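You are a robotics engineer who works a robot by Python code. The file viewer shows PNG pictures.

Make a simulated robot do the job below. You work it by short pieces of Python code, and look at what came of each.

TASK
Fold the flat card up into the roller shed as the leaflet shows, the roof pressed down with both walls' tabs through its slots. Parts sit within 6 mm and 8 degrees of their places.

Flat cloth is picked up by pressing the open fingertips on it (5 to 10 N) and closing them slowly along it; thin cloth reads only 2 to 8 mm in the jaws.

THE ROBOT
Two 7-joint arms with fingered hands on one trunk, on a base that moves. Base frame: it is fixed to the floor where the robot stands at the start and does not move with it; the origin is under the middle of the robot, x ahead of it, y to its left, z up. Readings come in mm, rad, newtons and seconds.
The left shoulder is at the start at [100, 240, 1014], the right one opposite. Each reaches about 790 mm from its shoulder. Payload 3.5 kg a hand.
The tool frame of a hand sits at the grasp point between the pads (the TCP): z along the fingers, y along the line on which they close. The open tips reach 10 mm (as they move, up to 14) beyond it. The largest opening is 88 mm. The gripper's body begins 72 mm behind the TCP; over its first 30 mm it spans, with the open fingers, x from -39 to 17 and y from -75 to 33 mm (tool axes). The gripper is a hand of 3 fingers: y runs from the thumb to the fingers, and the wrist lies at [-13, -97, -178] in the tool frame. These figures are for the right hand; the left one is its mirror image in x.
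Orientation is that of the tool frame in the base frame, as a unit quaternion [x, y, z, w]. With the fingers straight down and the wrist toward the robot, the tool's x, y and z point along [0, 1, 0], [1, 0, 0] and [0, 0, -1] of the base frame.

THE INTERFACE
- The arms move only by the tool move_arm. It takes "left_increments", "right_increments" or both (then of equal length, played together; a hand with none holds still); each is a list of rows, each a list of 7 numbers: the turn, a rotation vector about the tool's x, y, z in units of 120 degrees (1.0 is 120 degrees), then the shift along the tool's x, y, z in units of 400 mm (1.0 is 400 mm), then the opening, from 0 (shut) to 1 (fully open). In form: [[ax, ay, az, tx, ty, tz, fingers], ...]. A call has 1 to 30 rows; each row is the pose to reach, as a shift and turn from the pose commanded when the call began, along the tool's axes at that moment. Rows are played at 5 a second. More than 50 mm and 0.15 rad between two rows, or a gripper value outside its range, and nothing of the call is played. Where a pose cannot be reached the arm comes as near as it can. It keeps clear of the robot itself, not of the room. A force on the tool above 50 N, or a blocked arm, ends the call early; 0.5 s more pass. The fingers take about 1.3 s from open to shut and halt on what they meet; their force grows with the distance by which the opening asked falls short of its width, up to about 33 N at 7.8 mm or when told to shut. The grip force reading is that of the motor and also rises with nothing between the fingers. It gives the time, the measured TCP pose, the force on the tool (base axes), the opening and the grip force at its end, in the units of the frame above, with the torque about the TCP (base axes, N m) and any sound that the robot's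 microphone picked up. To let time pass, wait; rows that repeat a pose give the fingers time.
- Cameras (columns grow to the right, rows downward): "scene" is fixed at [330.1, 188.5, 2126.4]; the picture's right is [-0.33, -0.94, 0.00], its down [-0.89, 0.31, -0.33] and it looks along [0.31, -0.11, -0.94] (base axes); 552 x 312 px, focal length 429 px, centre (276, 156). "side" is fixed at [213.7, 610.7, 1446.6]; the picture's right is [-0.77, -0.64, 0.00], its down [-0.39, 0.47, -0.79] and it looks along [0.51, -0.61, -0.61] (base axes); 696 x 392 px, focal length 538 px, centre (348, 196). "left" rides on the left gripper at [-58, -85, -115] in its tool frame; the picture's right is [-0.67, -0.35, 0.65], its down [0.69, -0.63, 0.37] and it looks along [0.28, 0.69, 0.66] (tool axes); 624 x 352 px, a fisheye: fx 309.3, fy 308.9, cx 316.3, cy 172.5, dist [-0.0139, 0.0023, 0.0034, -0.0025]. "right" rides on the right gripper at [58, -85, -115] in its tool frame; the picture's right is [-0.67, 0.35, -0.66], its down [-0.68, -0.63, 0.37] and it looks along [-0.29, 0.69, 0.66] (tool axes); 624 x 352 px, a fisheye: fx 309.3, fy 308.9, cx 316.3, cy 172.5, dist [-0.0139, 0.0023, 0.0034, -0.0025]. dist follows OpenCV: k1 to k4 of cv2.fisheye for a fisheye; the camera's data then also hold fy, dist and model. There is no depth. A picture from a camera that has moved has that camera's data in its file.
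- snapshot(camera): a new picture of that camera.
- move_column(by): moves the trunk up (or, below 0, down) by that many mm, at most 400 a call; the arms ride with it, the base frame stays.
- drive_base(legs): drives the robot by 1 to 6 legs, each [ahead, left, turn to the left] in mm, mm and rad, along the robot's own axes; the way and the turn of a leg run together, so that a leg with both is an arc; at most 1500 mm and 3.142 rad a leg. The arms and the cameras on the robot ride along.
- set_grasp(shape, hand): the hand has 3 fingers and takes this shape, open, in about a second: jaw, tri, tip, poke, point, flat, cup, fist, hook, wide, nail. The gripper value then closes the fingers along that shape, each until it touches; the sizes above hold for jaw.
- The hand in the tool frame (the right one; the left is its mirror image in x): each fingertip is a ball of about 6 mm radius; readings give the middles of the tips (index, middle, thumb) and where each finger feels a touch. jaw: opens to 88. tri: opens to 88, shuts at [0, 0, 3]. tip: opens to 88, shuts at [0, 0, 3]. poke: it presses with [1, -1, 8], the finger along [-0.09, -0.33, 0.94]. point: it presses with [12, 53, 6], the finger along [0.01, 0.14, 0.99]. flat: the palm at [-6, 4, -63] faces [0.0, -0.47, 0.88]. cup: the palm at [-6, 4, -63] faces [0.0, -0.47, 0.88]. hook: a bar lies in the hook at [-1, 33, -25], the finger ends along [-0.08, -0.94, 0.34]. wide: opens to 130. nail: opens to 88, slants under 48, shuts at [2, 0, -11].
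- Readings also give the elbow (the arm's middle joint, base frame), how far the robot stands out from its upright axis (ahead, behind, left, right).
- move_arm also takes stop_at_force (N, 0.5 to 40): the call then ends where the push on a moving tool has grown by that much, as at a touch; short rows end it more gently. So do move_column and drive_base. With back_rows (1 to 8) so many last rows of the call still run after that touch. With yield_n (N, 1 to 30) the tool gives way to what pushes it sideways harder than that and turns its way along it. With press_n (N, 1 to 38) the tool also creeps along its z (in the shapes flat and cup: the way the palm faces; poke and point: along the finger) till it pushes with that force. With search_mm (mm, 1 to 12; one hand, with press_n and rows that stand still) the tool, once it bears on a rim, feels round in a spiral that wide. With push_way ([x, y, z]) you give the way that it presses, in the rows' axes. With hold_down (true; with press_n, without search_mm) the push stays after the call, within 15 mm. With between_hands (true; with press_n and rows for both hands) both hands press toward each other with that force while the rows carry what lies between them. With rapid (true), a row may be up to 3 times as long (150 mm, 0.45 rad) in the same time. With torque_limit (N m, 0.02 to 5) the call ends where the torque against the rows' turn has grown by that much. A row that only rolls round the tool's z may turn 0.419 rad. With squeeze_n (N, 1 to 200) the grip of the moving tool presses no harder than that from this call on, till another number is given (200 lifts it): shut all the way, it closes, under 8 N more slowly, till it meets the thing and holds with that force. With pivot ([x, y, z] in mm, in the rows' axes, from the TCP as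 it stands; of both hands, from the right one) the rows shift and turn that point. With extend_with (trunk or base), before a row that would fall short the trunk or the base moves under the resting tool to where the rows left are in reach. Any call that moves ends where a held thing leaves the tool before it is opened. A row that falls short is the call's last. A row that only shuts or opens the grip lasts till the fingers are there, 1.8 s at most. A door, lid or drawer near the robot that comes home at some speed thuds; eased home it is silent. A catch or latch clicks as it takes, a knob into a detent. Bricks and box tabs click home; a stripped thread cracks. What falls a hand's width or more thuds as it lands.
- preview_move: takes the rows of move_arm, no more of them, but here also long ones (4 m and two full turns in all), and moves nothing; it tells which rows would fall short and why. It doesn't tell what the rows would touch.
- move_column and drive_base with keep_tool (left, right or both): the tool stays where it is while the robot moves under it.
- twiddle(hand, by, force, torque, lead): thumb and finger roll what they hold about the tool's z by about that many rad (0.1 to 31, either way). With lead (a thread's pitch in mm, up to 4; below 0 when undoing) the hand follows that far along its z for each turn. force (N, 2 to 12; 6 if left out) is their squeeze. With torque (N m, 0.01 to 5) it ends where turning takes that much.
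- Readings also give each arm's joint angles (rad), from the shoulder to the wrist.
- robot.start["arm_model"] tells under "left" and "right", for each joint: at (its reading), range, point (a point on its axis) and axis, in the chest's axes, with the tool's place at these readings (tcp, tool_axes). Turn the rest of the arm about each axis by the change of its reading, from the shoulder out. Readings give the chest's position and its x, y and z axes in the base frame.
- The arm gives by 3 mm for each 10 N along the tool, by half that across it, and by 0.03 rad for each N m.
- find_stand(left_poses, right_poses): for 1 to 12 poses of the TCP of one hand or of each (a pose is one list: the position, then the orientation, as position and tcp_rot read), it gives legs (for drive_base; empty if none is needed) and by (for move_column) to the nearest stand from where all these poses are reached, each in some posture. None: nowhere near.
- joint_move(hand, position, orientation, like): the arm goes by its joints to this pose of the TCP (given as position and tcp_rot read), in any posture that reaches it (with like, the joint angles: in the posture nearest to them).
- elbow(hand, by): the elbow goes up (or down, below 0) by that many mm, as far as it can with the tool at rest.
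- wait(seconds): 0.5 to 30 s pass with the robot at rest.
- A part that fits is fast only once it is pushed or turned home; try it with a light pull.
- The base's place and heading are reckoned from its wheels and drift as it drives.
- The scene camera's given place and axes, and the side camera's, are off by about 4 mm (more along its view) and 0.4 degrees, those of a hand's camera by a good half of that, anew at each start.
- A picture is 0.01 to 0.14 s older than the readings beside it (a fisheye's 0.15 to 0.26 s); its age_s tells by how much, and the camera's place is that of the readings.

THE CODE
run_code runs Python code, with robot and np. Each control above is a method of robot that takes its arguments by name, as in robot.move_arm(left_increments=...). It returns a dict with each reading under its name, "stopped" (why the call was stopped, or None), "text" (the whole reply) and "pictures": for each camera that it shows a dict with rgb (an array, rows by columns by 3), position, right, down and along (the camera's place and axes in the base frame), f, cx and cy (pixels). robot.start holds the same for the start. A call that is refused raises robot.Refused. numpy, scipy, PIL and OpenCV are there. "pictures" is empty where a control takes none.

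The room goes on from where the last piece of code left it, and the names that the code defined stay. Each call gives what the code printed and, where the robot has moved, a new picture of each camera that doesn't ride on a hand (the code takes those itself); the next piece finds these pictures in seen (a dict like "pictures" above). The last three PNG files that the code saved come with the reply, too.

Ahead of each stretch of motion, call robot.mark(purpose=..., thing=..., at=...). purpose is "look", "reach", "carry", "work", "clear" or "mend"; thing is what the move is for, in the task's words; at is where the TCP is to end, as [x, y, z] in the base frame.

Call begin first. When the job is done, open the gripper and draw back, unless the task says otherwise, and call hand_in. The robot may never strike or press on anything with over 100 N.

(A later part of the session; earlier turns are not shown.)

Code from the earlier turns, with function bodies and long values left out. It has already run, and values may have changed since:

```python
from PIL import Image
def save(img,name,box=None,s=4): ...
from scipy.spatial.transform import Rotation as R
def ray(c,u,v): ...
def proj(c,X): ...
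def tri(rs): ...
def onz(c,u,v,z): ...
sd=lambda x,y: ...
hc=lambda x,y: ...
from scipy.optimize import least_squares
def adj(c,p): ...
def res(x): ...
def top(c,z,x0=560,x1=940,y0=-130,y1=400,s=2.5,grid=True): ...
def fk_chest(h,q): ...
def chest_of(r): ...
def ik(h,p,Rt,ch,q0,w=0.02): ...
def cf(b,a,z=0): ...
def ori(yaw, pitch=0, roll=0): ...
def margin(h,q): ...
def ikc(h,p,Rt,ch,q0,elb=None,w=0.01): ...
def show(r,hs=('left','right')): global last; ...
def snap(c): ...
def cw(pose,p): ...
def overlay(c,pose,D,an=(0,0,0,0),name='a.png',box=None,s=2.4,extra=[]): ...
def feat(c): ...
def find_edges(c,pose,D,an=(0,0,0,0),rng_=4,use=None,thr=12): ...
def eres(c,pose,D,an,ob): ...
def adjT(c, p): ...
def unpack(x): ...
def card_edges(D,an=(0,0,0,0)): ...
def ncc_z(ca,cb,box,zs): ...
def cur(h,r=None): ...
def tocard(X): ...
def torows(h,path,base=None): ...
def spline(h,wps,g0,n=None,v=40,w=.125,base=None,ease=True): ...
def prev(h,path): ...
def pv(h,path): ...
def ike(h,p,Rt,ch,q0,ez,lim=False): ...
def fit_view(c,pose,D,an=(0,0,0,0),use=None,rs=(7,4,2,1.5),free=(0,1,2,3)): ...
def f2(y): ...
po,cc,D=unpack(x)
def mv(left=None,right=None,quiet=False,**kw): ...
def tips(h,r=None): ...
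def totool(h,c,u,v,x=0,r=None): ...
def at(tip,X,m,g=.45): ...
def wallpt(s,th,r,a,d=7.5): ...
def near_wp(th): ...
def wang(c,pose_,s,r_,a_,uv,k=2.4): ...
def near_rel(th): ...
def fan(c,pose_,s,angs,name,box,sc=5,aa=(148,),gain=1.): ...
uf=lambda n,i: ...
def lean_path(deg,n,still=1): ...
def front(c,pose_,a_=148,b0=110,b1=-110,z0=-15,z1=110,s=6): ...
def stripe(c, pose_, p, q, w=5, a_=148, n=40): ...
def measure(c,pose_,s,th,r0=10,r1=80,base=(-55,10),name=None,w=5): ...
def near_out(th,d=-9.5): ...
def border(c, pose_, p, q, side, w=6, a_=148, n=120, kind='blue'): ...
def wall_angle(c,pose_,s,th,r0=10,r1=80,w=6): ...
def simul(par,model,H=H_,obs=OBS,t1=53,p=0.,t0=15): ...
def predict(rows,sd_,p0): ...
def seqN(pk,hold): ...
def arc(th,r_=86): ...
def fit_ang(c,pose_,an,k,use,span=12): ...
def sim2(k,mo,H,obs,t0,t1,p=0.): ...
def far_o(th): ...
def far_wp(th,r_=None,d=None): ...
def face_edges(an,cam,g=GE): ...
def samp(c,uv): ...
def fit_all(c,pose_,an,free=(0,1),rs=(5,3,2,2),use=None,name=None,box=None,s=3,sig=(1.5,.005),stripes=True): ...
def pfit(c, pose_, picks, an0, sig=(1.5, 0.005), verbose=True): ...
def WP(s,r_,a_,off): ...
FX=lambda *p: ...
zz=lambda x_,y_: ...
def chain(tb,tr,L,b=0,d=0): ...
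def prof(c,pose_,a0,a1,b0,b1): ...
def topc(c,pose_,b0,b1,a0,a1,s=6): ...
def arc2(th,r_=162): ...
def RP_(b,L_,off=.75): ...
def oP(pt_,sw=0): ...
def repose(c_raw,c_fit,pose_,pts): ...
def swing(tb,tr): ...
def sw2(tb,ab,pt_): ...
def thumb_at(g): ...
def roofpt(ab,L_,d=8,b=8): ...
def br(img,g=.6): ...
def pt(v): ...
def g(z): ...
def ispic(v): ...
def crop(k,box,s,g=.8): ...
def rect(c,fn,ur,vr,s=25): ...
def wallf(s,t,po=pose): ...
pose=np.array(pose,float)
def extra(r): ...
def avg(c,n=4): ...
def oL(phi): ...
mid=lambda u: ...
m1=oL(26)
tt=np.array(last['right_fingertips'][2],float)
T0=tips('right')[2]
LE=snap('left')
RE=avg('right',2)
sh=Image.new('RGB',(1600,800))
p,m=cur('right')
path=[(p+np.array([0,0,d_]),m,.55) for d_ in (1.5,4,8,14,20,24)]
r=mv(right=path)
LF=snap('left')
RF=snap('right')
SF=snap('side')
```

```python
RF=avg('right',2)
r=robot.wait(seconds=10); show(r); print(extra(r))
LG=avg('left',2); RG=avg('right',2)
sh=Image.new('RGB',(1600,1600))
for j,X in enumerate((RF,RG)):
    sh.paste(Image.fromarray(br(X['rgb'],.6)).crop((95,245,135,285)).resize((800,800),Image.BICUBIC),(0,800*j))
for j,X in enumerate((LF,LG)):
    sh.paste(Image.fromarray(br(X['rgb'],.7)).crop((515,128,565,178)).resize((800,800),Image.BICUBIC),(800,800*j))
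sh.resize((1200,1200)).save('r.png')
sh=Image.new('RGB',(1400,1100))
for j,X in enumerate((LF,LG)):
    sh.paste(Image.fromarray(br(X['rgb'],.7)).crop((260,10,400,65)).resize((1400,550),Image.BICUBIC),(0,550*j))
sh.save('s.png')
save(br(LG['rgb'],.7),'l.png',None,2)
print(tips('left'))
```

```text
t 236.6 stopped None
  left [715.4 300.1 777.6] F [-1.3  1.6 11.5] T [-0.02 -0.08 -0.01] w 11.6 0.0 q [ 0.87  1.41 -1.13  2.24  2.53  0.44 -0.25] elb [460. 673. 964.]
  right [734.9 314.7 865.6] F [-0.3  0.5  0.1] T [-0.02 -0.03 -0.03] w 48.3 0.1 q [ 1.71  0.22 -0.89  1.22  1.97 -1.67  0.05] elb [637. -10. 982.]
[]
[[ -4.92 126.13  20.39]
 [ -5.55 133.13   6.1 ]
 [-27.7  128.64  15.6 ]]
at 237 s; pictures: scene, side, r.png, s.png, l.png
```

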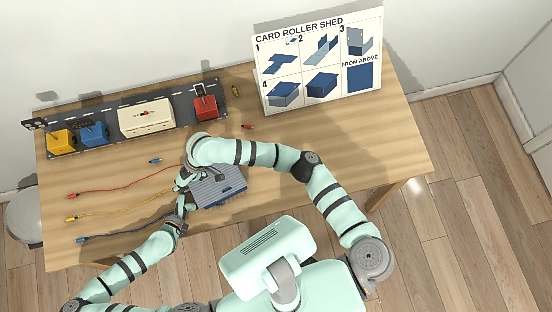

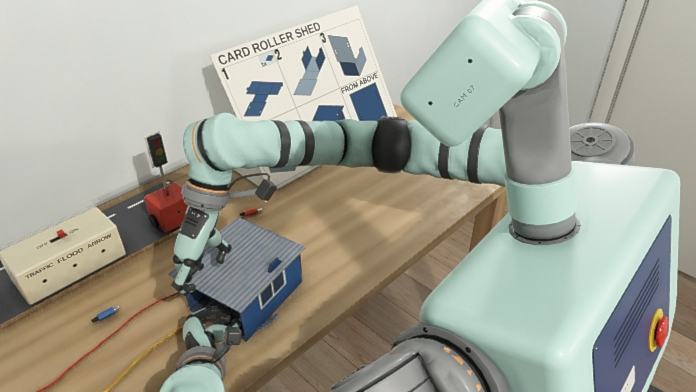

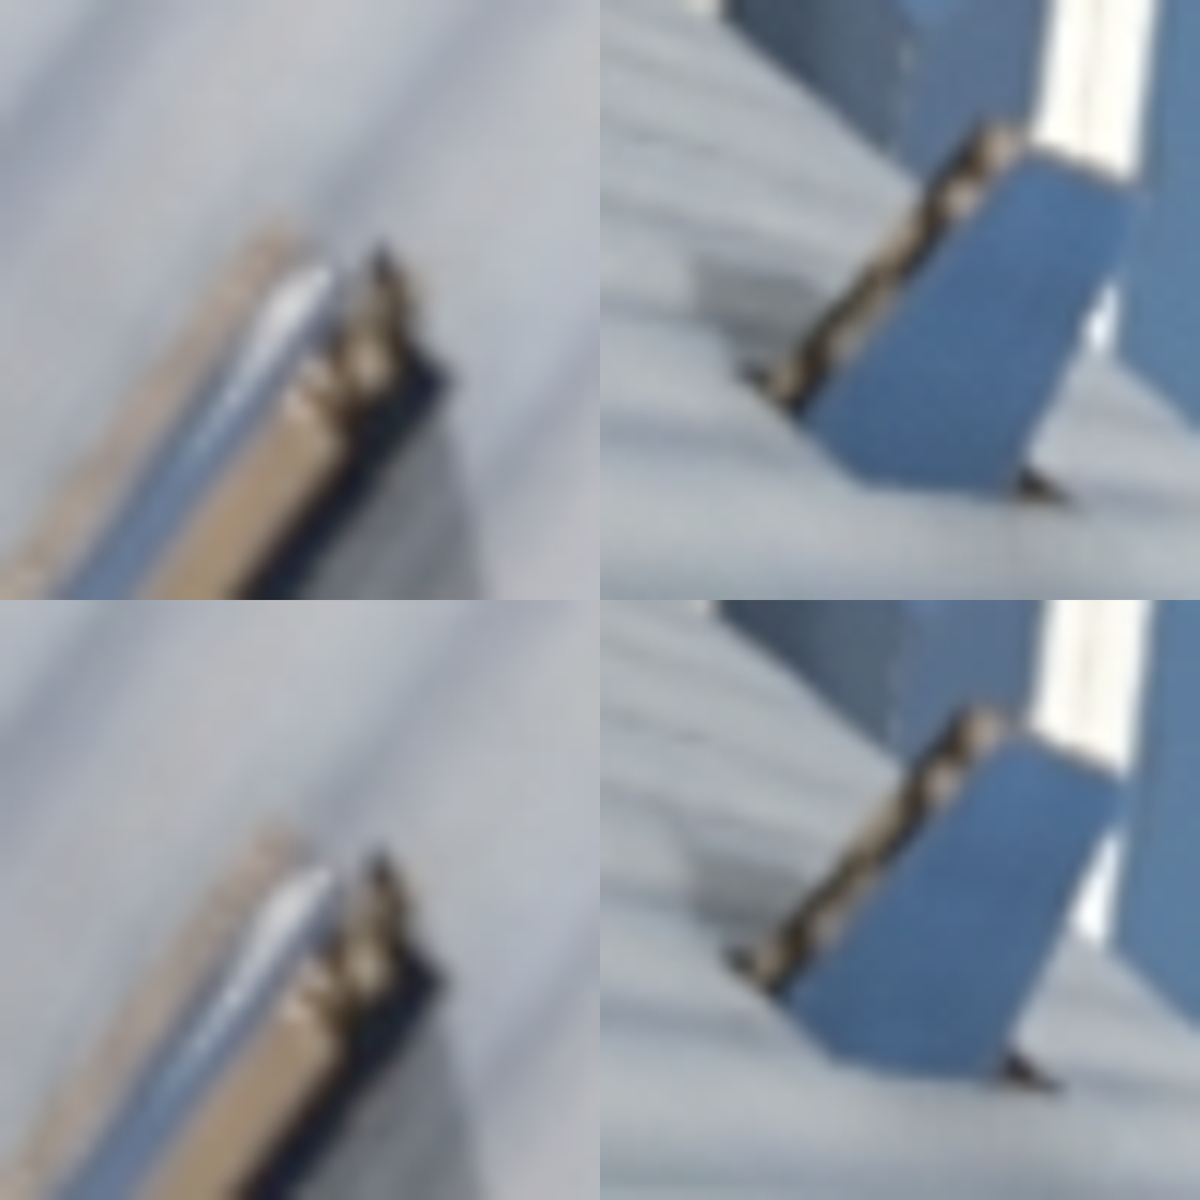

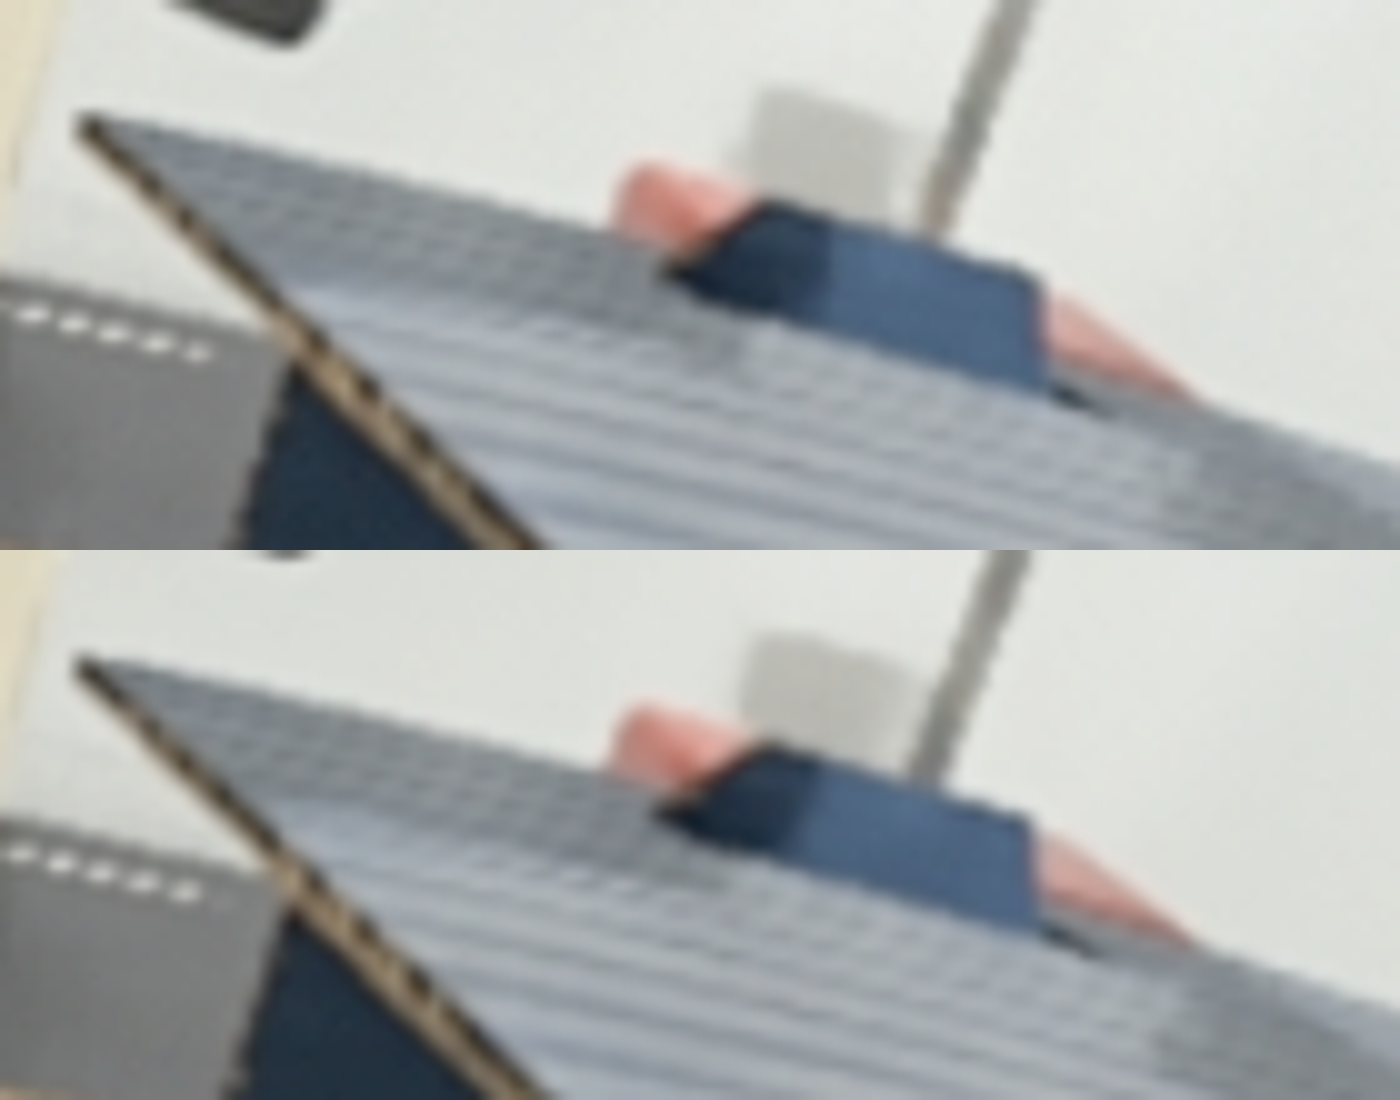

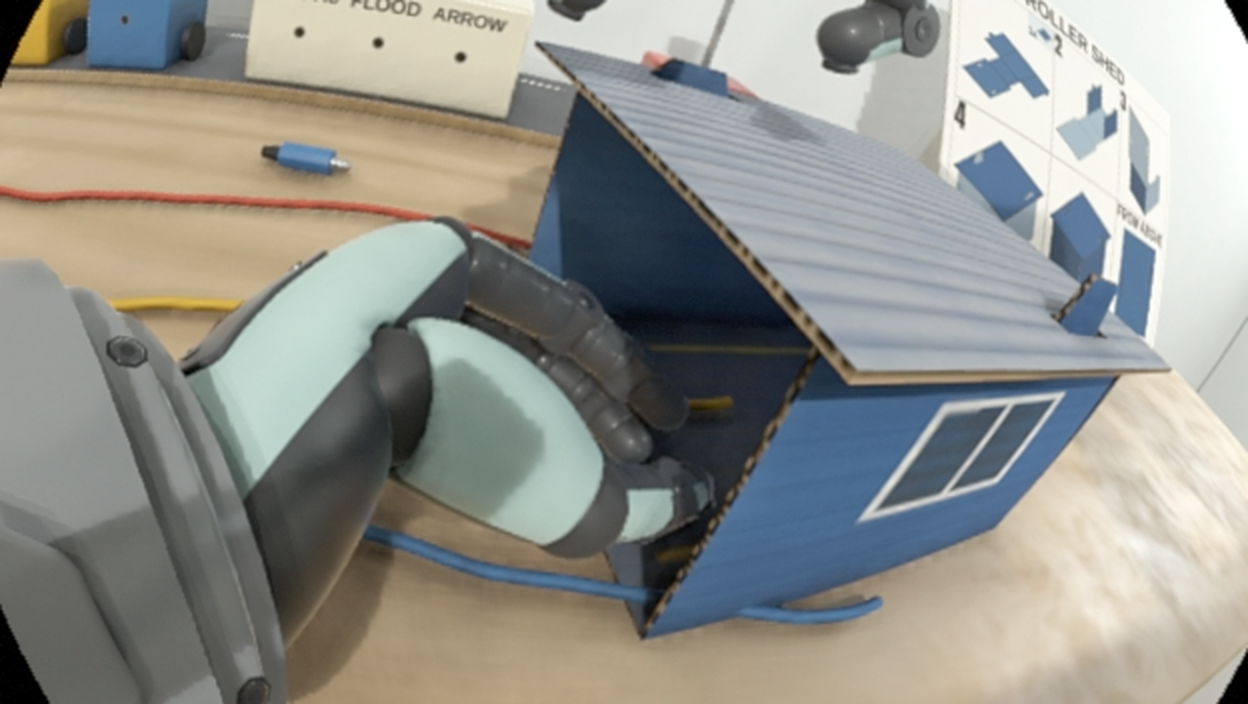

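```python
pLc=tocard(cur('left')[0]); print(pLc)
pR,mR=cur('right')
n=12
pathL=spline('left',[(cf(pLc[0]+1,pLc[1]+2,24),m1,.12),(cf(pLc[0]+2,185,29),m1,.12),(cf(-22,235,45),m1,.55),(cf(-30,280,80),m1,1)],.12,n=n)
pathR=spline('right',[(pR+np.array([0,0,50.]),mR,.7),(cf(-35,100,245),mR,1)],.55,n=n)
for a_,b_ in zip(pathL,pathR): print(tocard(a_[0]).round(),round(a_[2],2),tocard(b_[0]).round())
tx=robot.preview_move(left_increments=torows('left',pathL),right_increments=torows('right',pathR))['text'];print(tx)
if 'every row is in reach' in tx:
    robot.mark(purpose='clear',thing='roller shed',at=[float(x) for x in pathL[-1][0]])
    r=mv(left=pathL,right=pathR); print(extra(r))
    LH=avg('left',2); RH=avg('right',2); SH=snap('side')
    save(br(LH['rgb'],.7),'l.png',None,2)
    save(RH['rgb'],'r.png',None,2)
    save(br(SH['rgb'],.8),'s.png',(160,205,320,345),7)
```

```text
[-15.9  130.88  16.31]
[-15. 133.  24.] 0.12 [  5. 143. 111.]
[-14. 144.  26.] 0.12 [  5. 143. 127.]
[-14. 162.  27.] 0.12 [  5. 143. 142.]
[-14. 180.  28.] 0.12 [  5. 143. 156.]
[-15. 196.  31.] 0.22 [  4. 141. 170.]
[-17. 212.  36.] 0.35 [  1. 138. 183.]
[-21. 227.  42.] 0.48 [ -3. 133. 196.]
[-23. 241.  48.] 0.61 [ -9. 127. 209.]
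[-25. 254.  57.] 0.73 [-17. 119. 221.]
[-28. 267.  67.] 0.86 [-25. 111. 233.]
[-29. 276.  76.] 0.96 [-32. 103. 241.]
[-30. 280.  80.] 1.0 [-35. 100. 245.]
every row is in reach
left fingertips at the last pose, as now bent (base frame): [[692.0, 441.0, 842.0], [691.0, 448.0, 829.0], [668.0, 441.0, 837.0]]
right fingertips at the last pose, as now bent (base frame): [[697.0, 297.0, 1012.0], [708.0, 269.0, 1045.0], [705.0, 237.0, 1019.0]]
t 240.2 stopped None
  left [679.5 444.9 838.2] F [ 0.1 -0.8 -0.4] T [ 0.    0.   -0.01] w 83.3 0.0 q [-0.28  1.42  0.23  2.17  2.36 -0.3   0.31] elb [302. 700. 981.]
  right [ 700.5  266.4 1005. ] F [-0.3 -0.2  0.1] T [-0.01  0.04  0.01] w 85.1 0.0 q [ 1.92  0.43 -0.83  1.41  2.31 -1.86  0.31] elb [ 646.  -54. 1066.]
[]
at 240 s; pictures: scene, side, l.png, r.png, s.png
```

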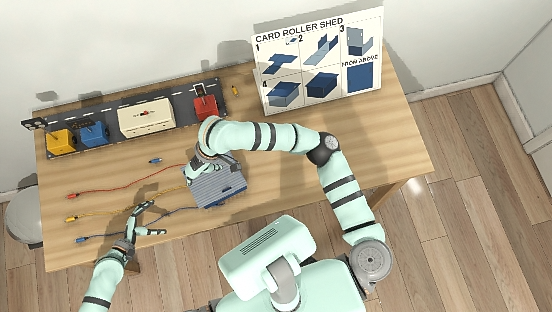

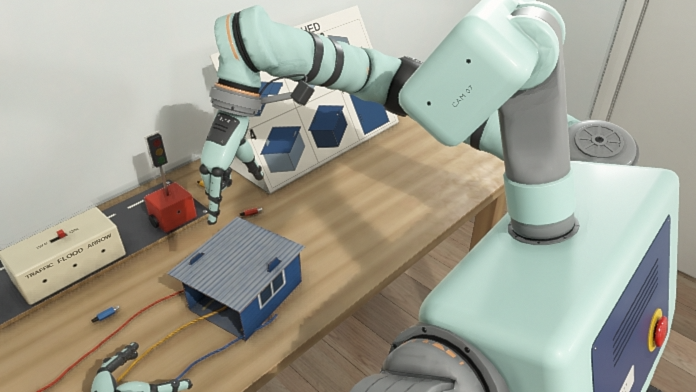

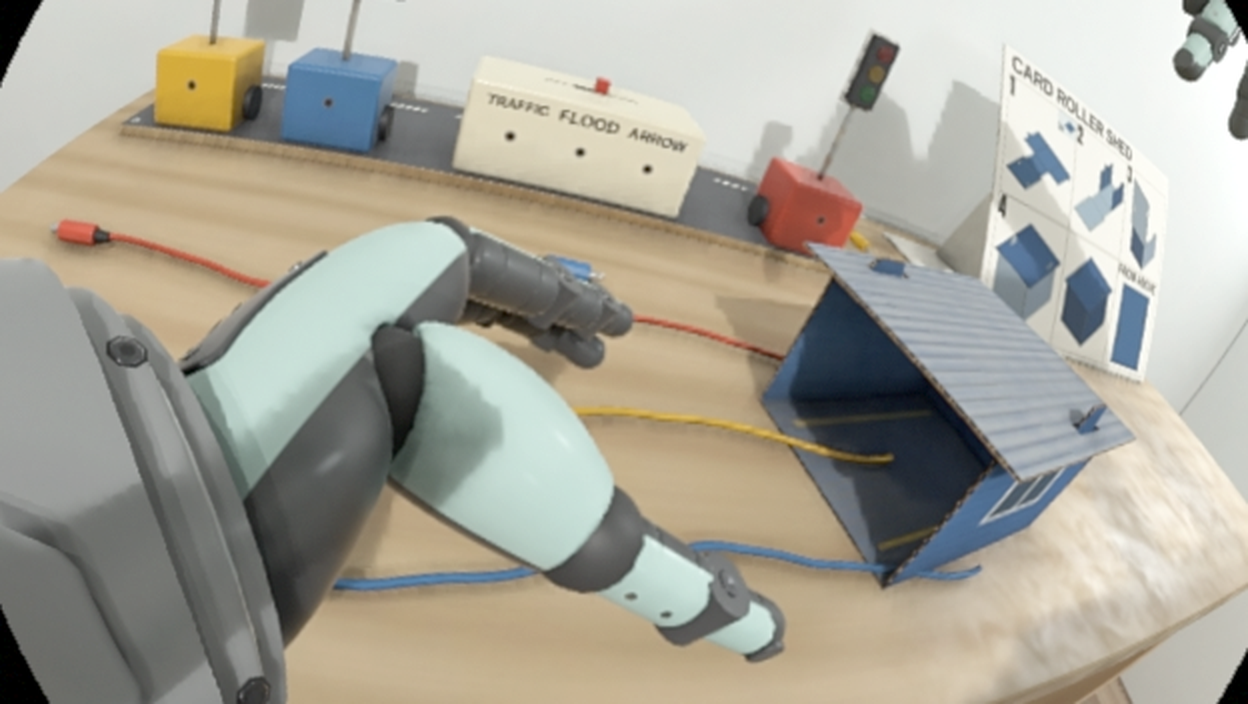

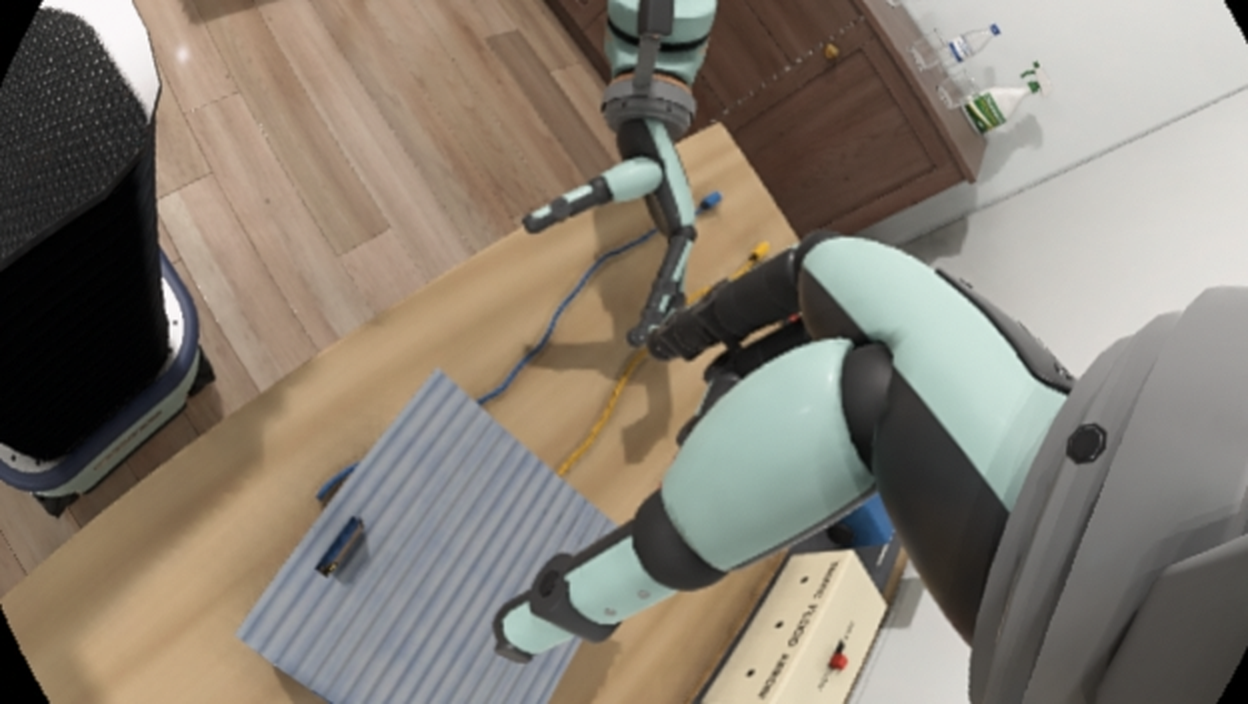

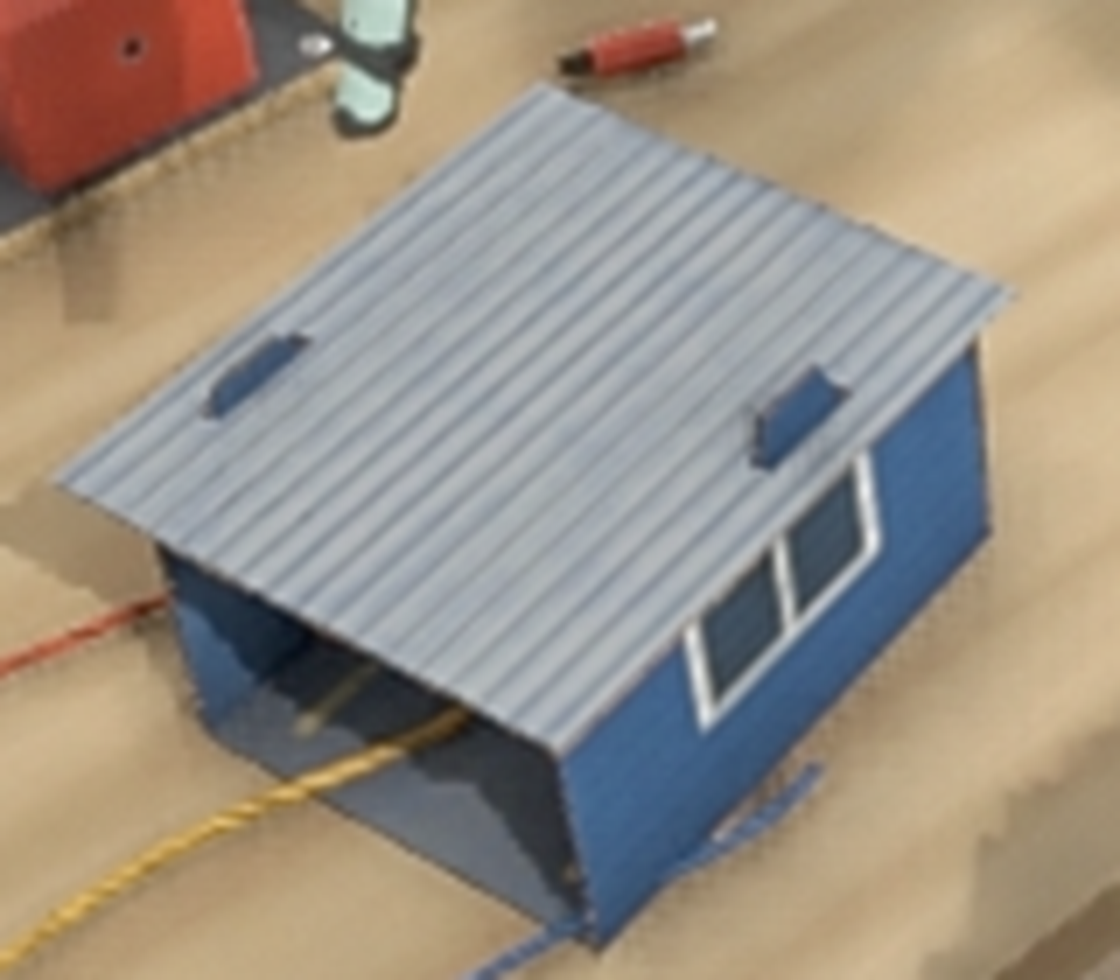

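```python
r=robot.wait(seconds=5); show(r)
LH=avg('left',2); RH=avg('right',2); SH=snap('side')
picks={'right':[(RP_(-73.2,162.4),(438/2,368/2)),(RP_(-73.2,0),(237/2,636/2))],
'side':[(RP_(-73.2,162.4),(160+558/7,205+750/7)),(RP_(73.2,162.4),(160+52/7,205+482/7)),(RP_(-73.2,0),(160+1018/7,205+292/7)),(RP_(73.2,0),(160+545/7,205+83/7)),(pt([-61,148,-1]),(160+598/7,205+952/7)),(pt([-61,0,-1]),(160+992/7,205+535/7)),(pt([60.5,148,0]),(160+208/7,205+737/7))],
'left':[(RP_(-73.2,0),(1136/2,439/2)),(RP_(-73.2,162.4),(1018/2,477/2)),(RP_(73.2,162.4),(806/2,244/2)),(pt([-61,148,-1]),(886/2,587/2)),(pt([60.5,148,0]),(762/2,402/2))]}
cams={'right':adjT(RH,cc['right']),'side':adjT(SH,cc['side']),'left':adjT(LH,cc['left'])}
o=least_squares(g,np.r_[5,0,0,90,90,np.zeros(18)],x_scale='jac')
print('shift',o.x[:2],'turn',np.degrees(o.x[2]),'back, roof',o.x[3:5],np.sqrt(np.diag(np.linalg.inv(o.jac.T@o.jac)))[:5]); print((o.fun*.6).round(1))
pose3=np.array(pose,float);pose3[[0,1,3]]+=o.x[:3]
overlay(adjT(cams['left'],o.x[17:23]),pose3,D,(91.8,91,*o.x[3:5]),name='ol.png',box=(360,100,590,310),s=5)
overlay(adjT(cams['side'],o.x[11:17]),pose3,D,(91.8,91,*o.x[3:5]),name='os.png',box=(160,205,320,345),s=7)
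sh=Image.new('RGB',(1104,312));sh.paste(Image.fromarray(robot.start['pictures']['scene']['rgb']),(0,0));sh.paste(Image.fromarray(snap('scene')['rgb']),(552,0));sh.resize((1766,499),Image.LANCZOS).save('sc.png')
```

```text
t 245.2 stopped None
  left [679.6 444.7 838.1] F [0.7 0.4 0.3] T [ 0.02 -0.02  0.01] w 83.3 0.0 q [-0.28  1.42  0.23  2.17  2.36 -0.3   0.31] elb [302. 700. 981.]
  right [ 700.7  266.4 1004.9] F [-0.4 -0.6  0.7] T [-0.02 -0.03  0.  ] w 85.1 0.0 q [ 1.92  0.43 -0.83  1.41  2.31 -1.86  0.31] elb [ 646.  -54. 1066.]
shift [ 7.93 -3.36] turn 0.07520086587302428 back, roof [88.93 90.23] [0.97 1.05 0.   0.42 0.51]
[ 0.5  0.3 -0.6  0.1 -0.1  0.4 -0.4 -0.6 -0.1  0.2 -0.  -0.1 -0.4 -0.5  0.2  0.4 -0.6  0.4  0.9  0.4  0.2  0.5 -0.3 -1.  -0.  -0.1 -0.1  0.1 -0.3  0.3 -0.9
 -0.2  0.6  0.9  0.   0.1 -0.6  0.3  0.2 -1.3 -0.7  0.7  0.1  0.4 -1.   0.8]
at 245 s; pictures: scene, side, ol.png, os.png, sc.png
```

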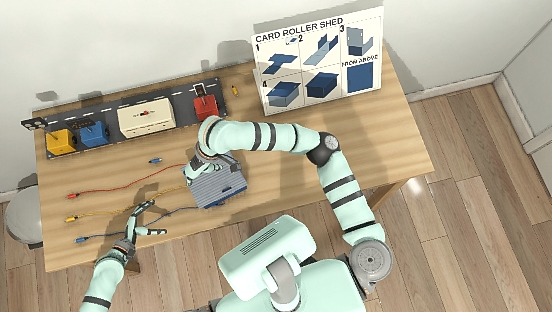

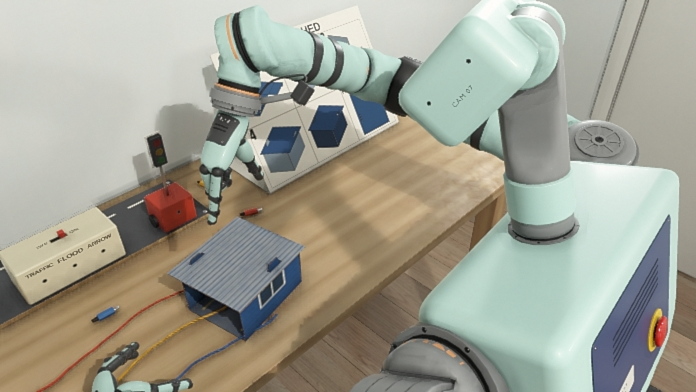

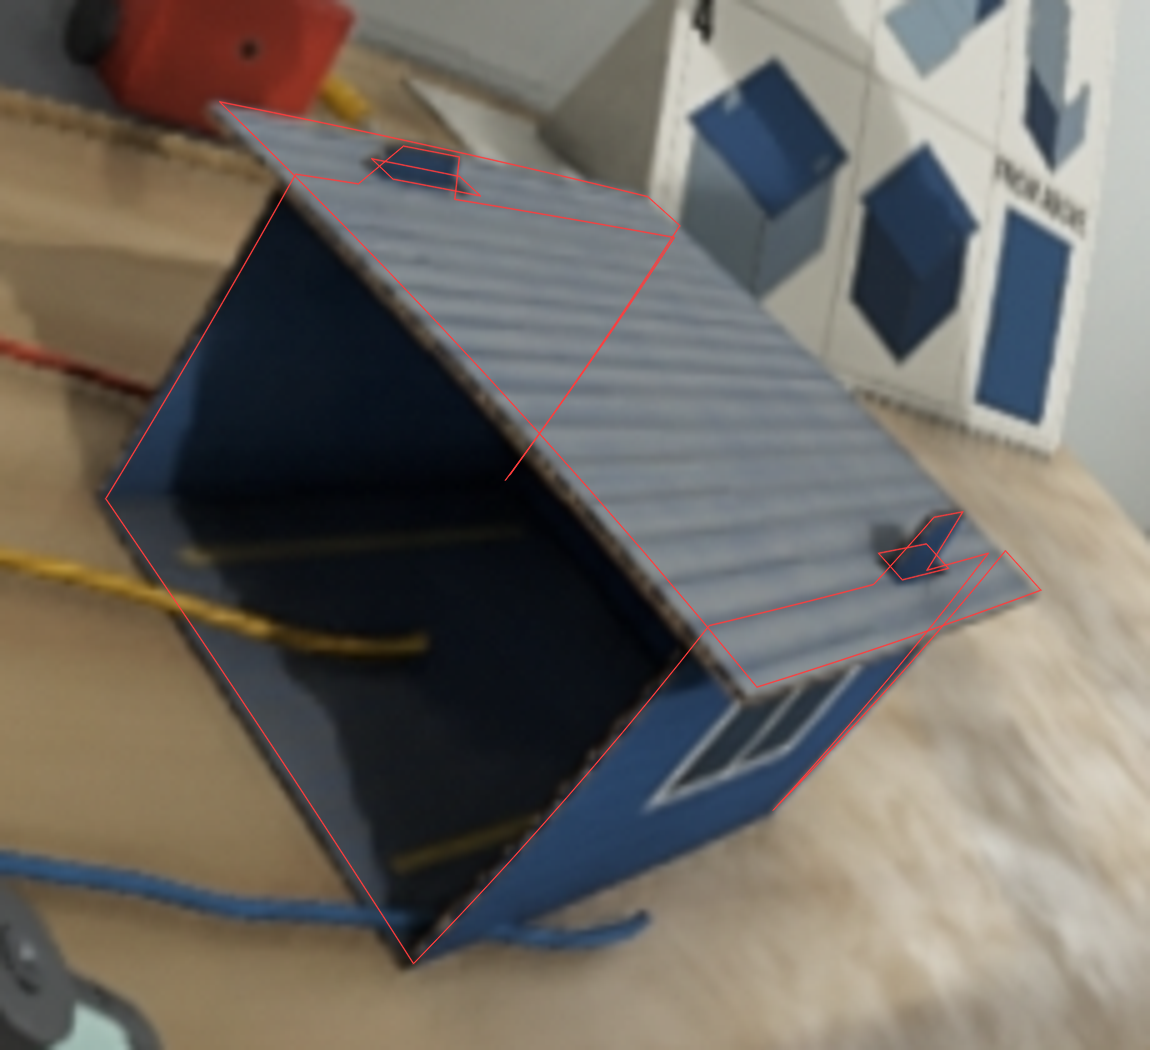

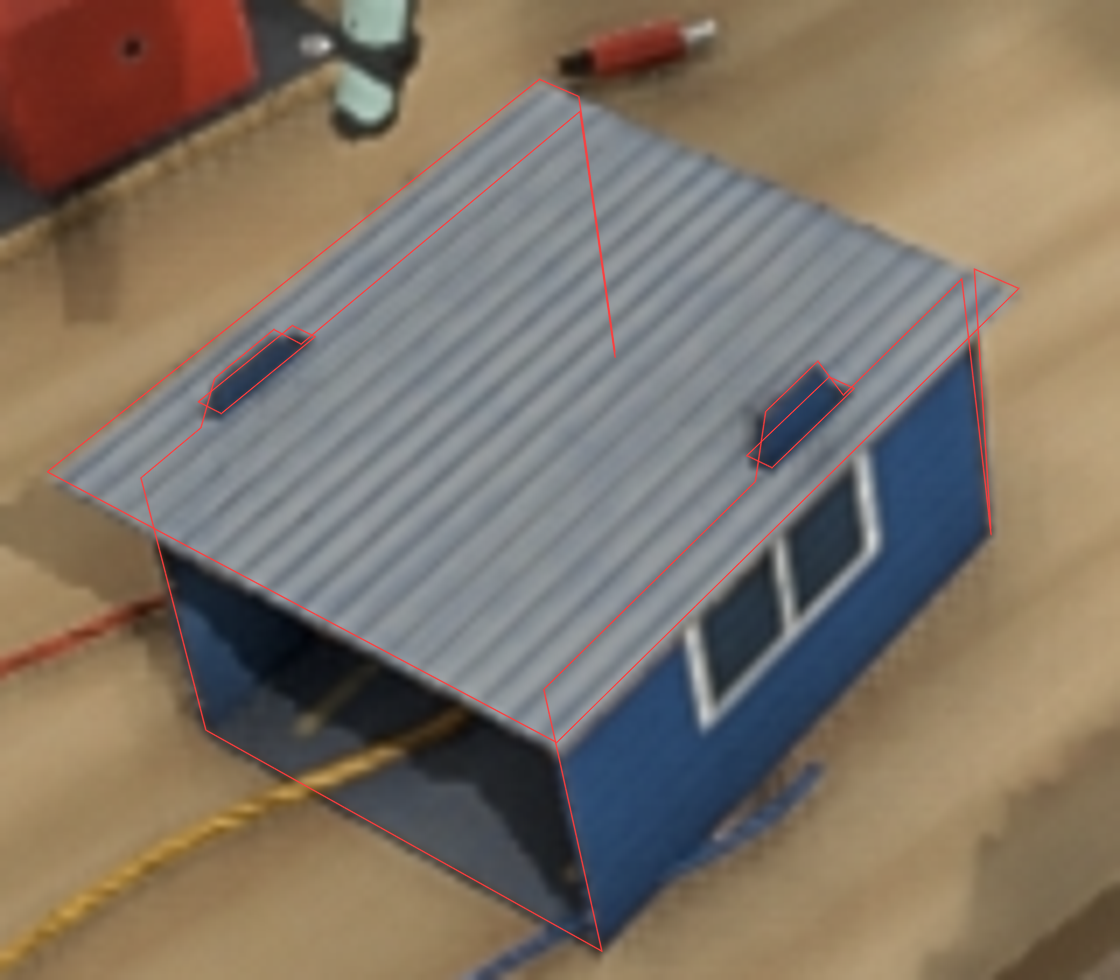

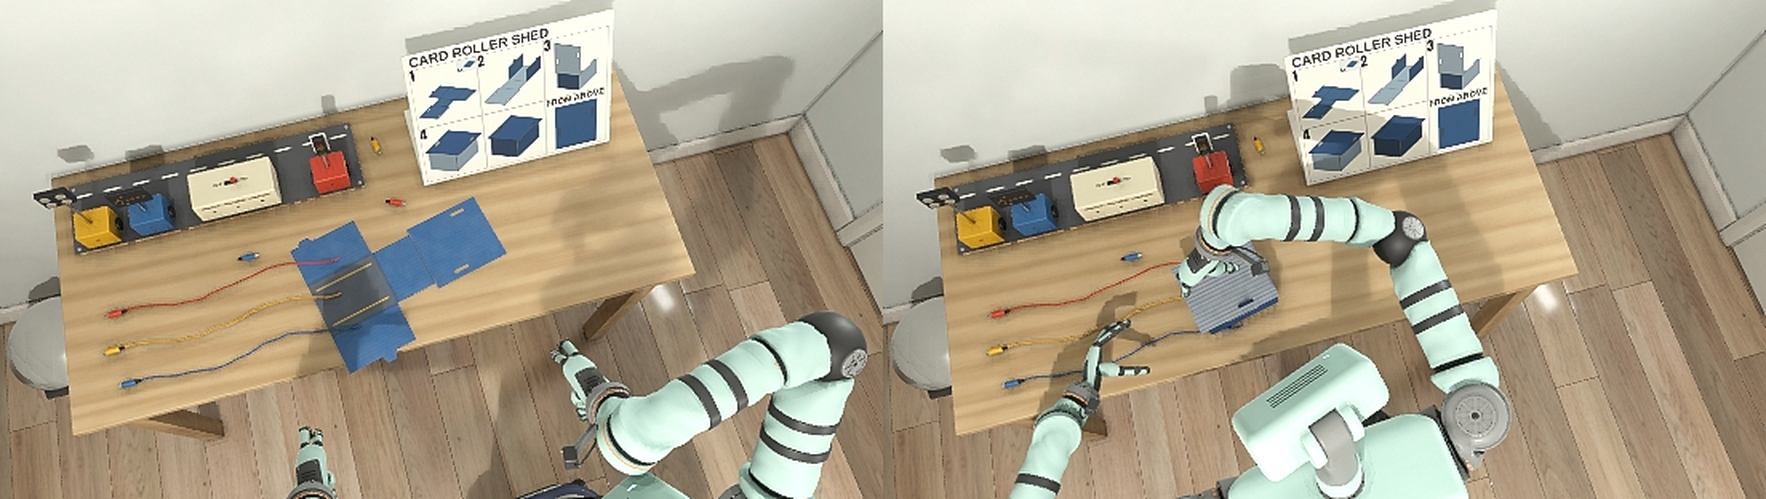

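Request:
hand_in()

```text
Handed in.
```

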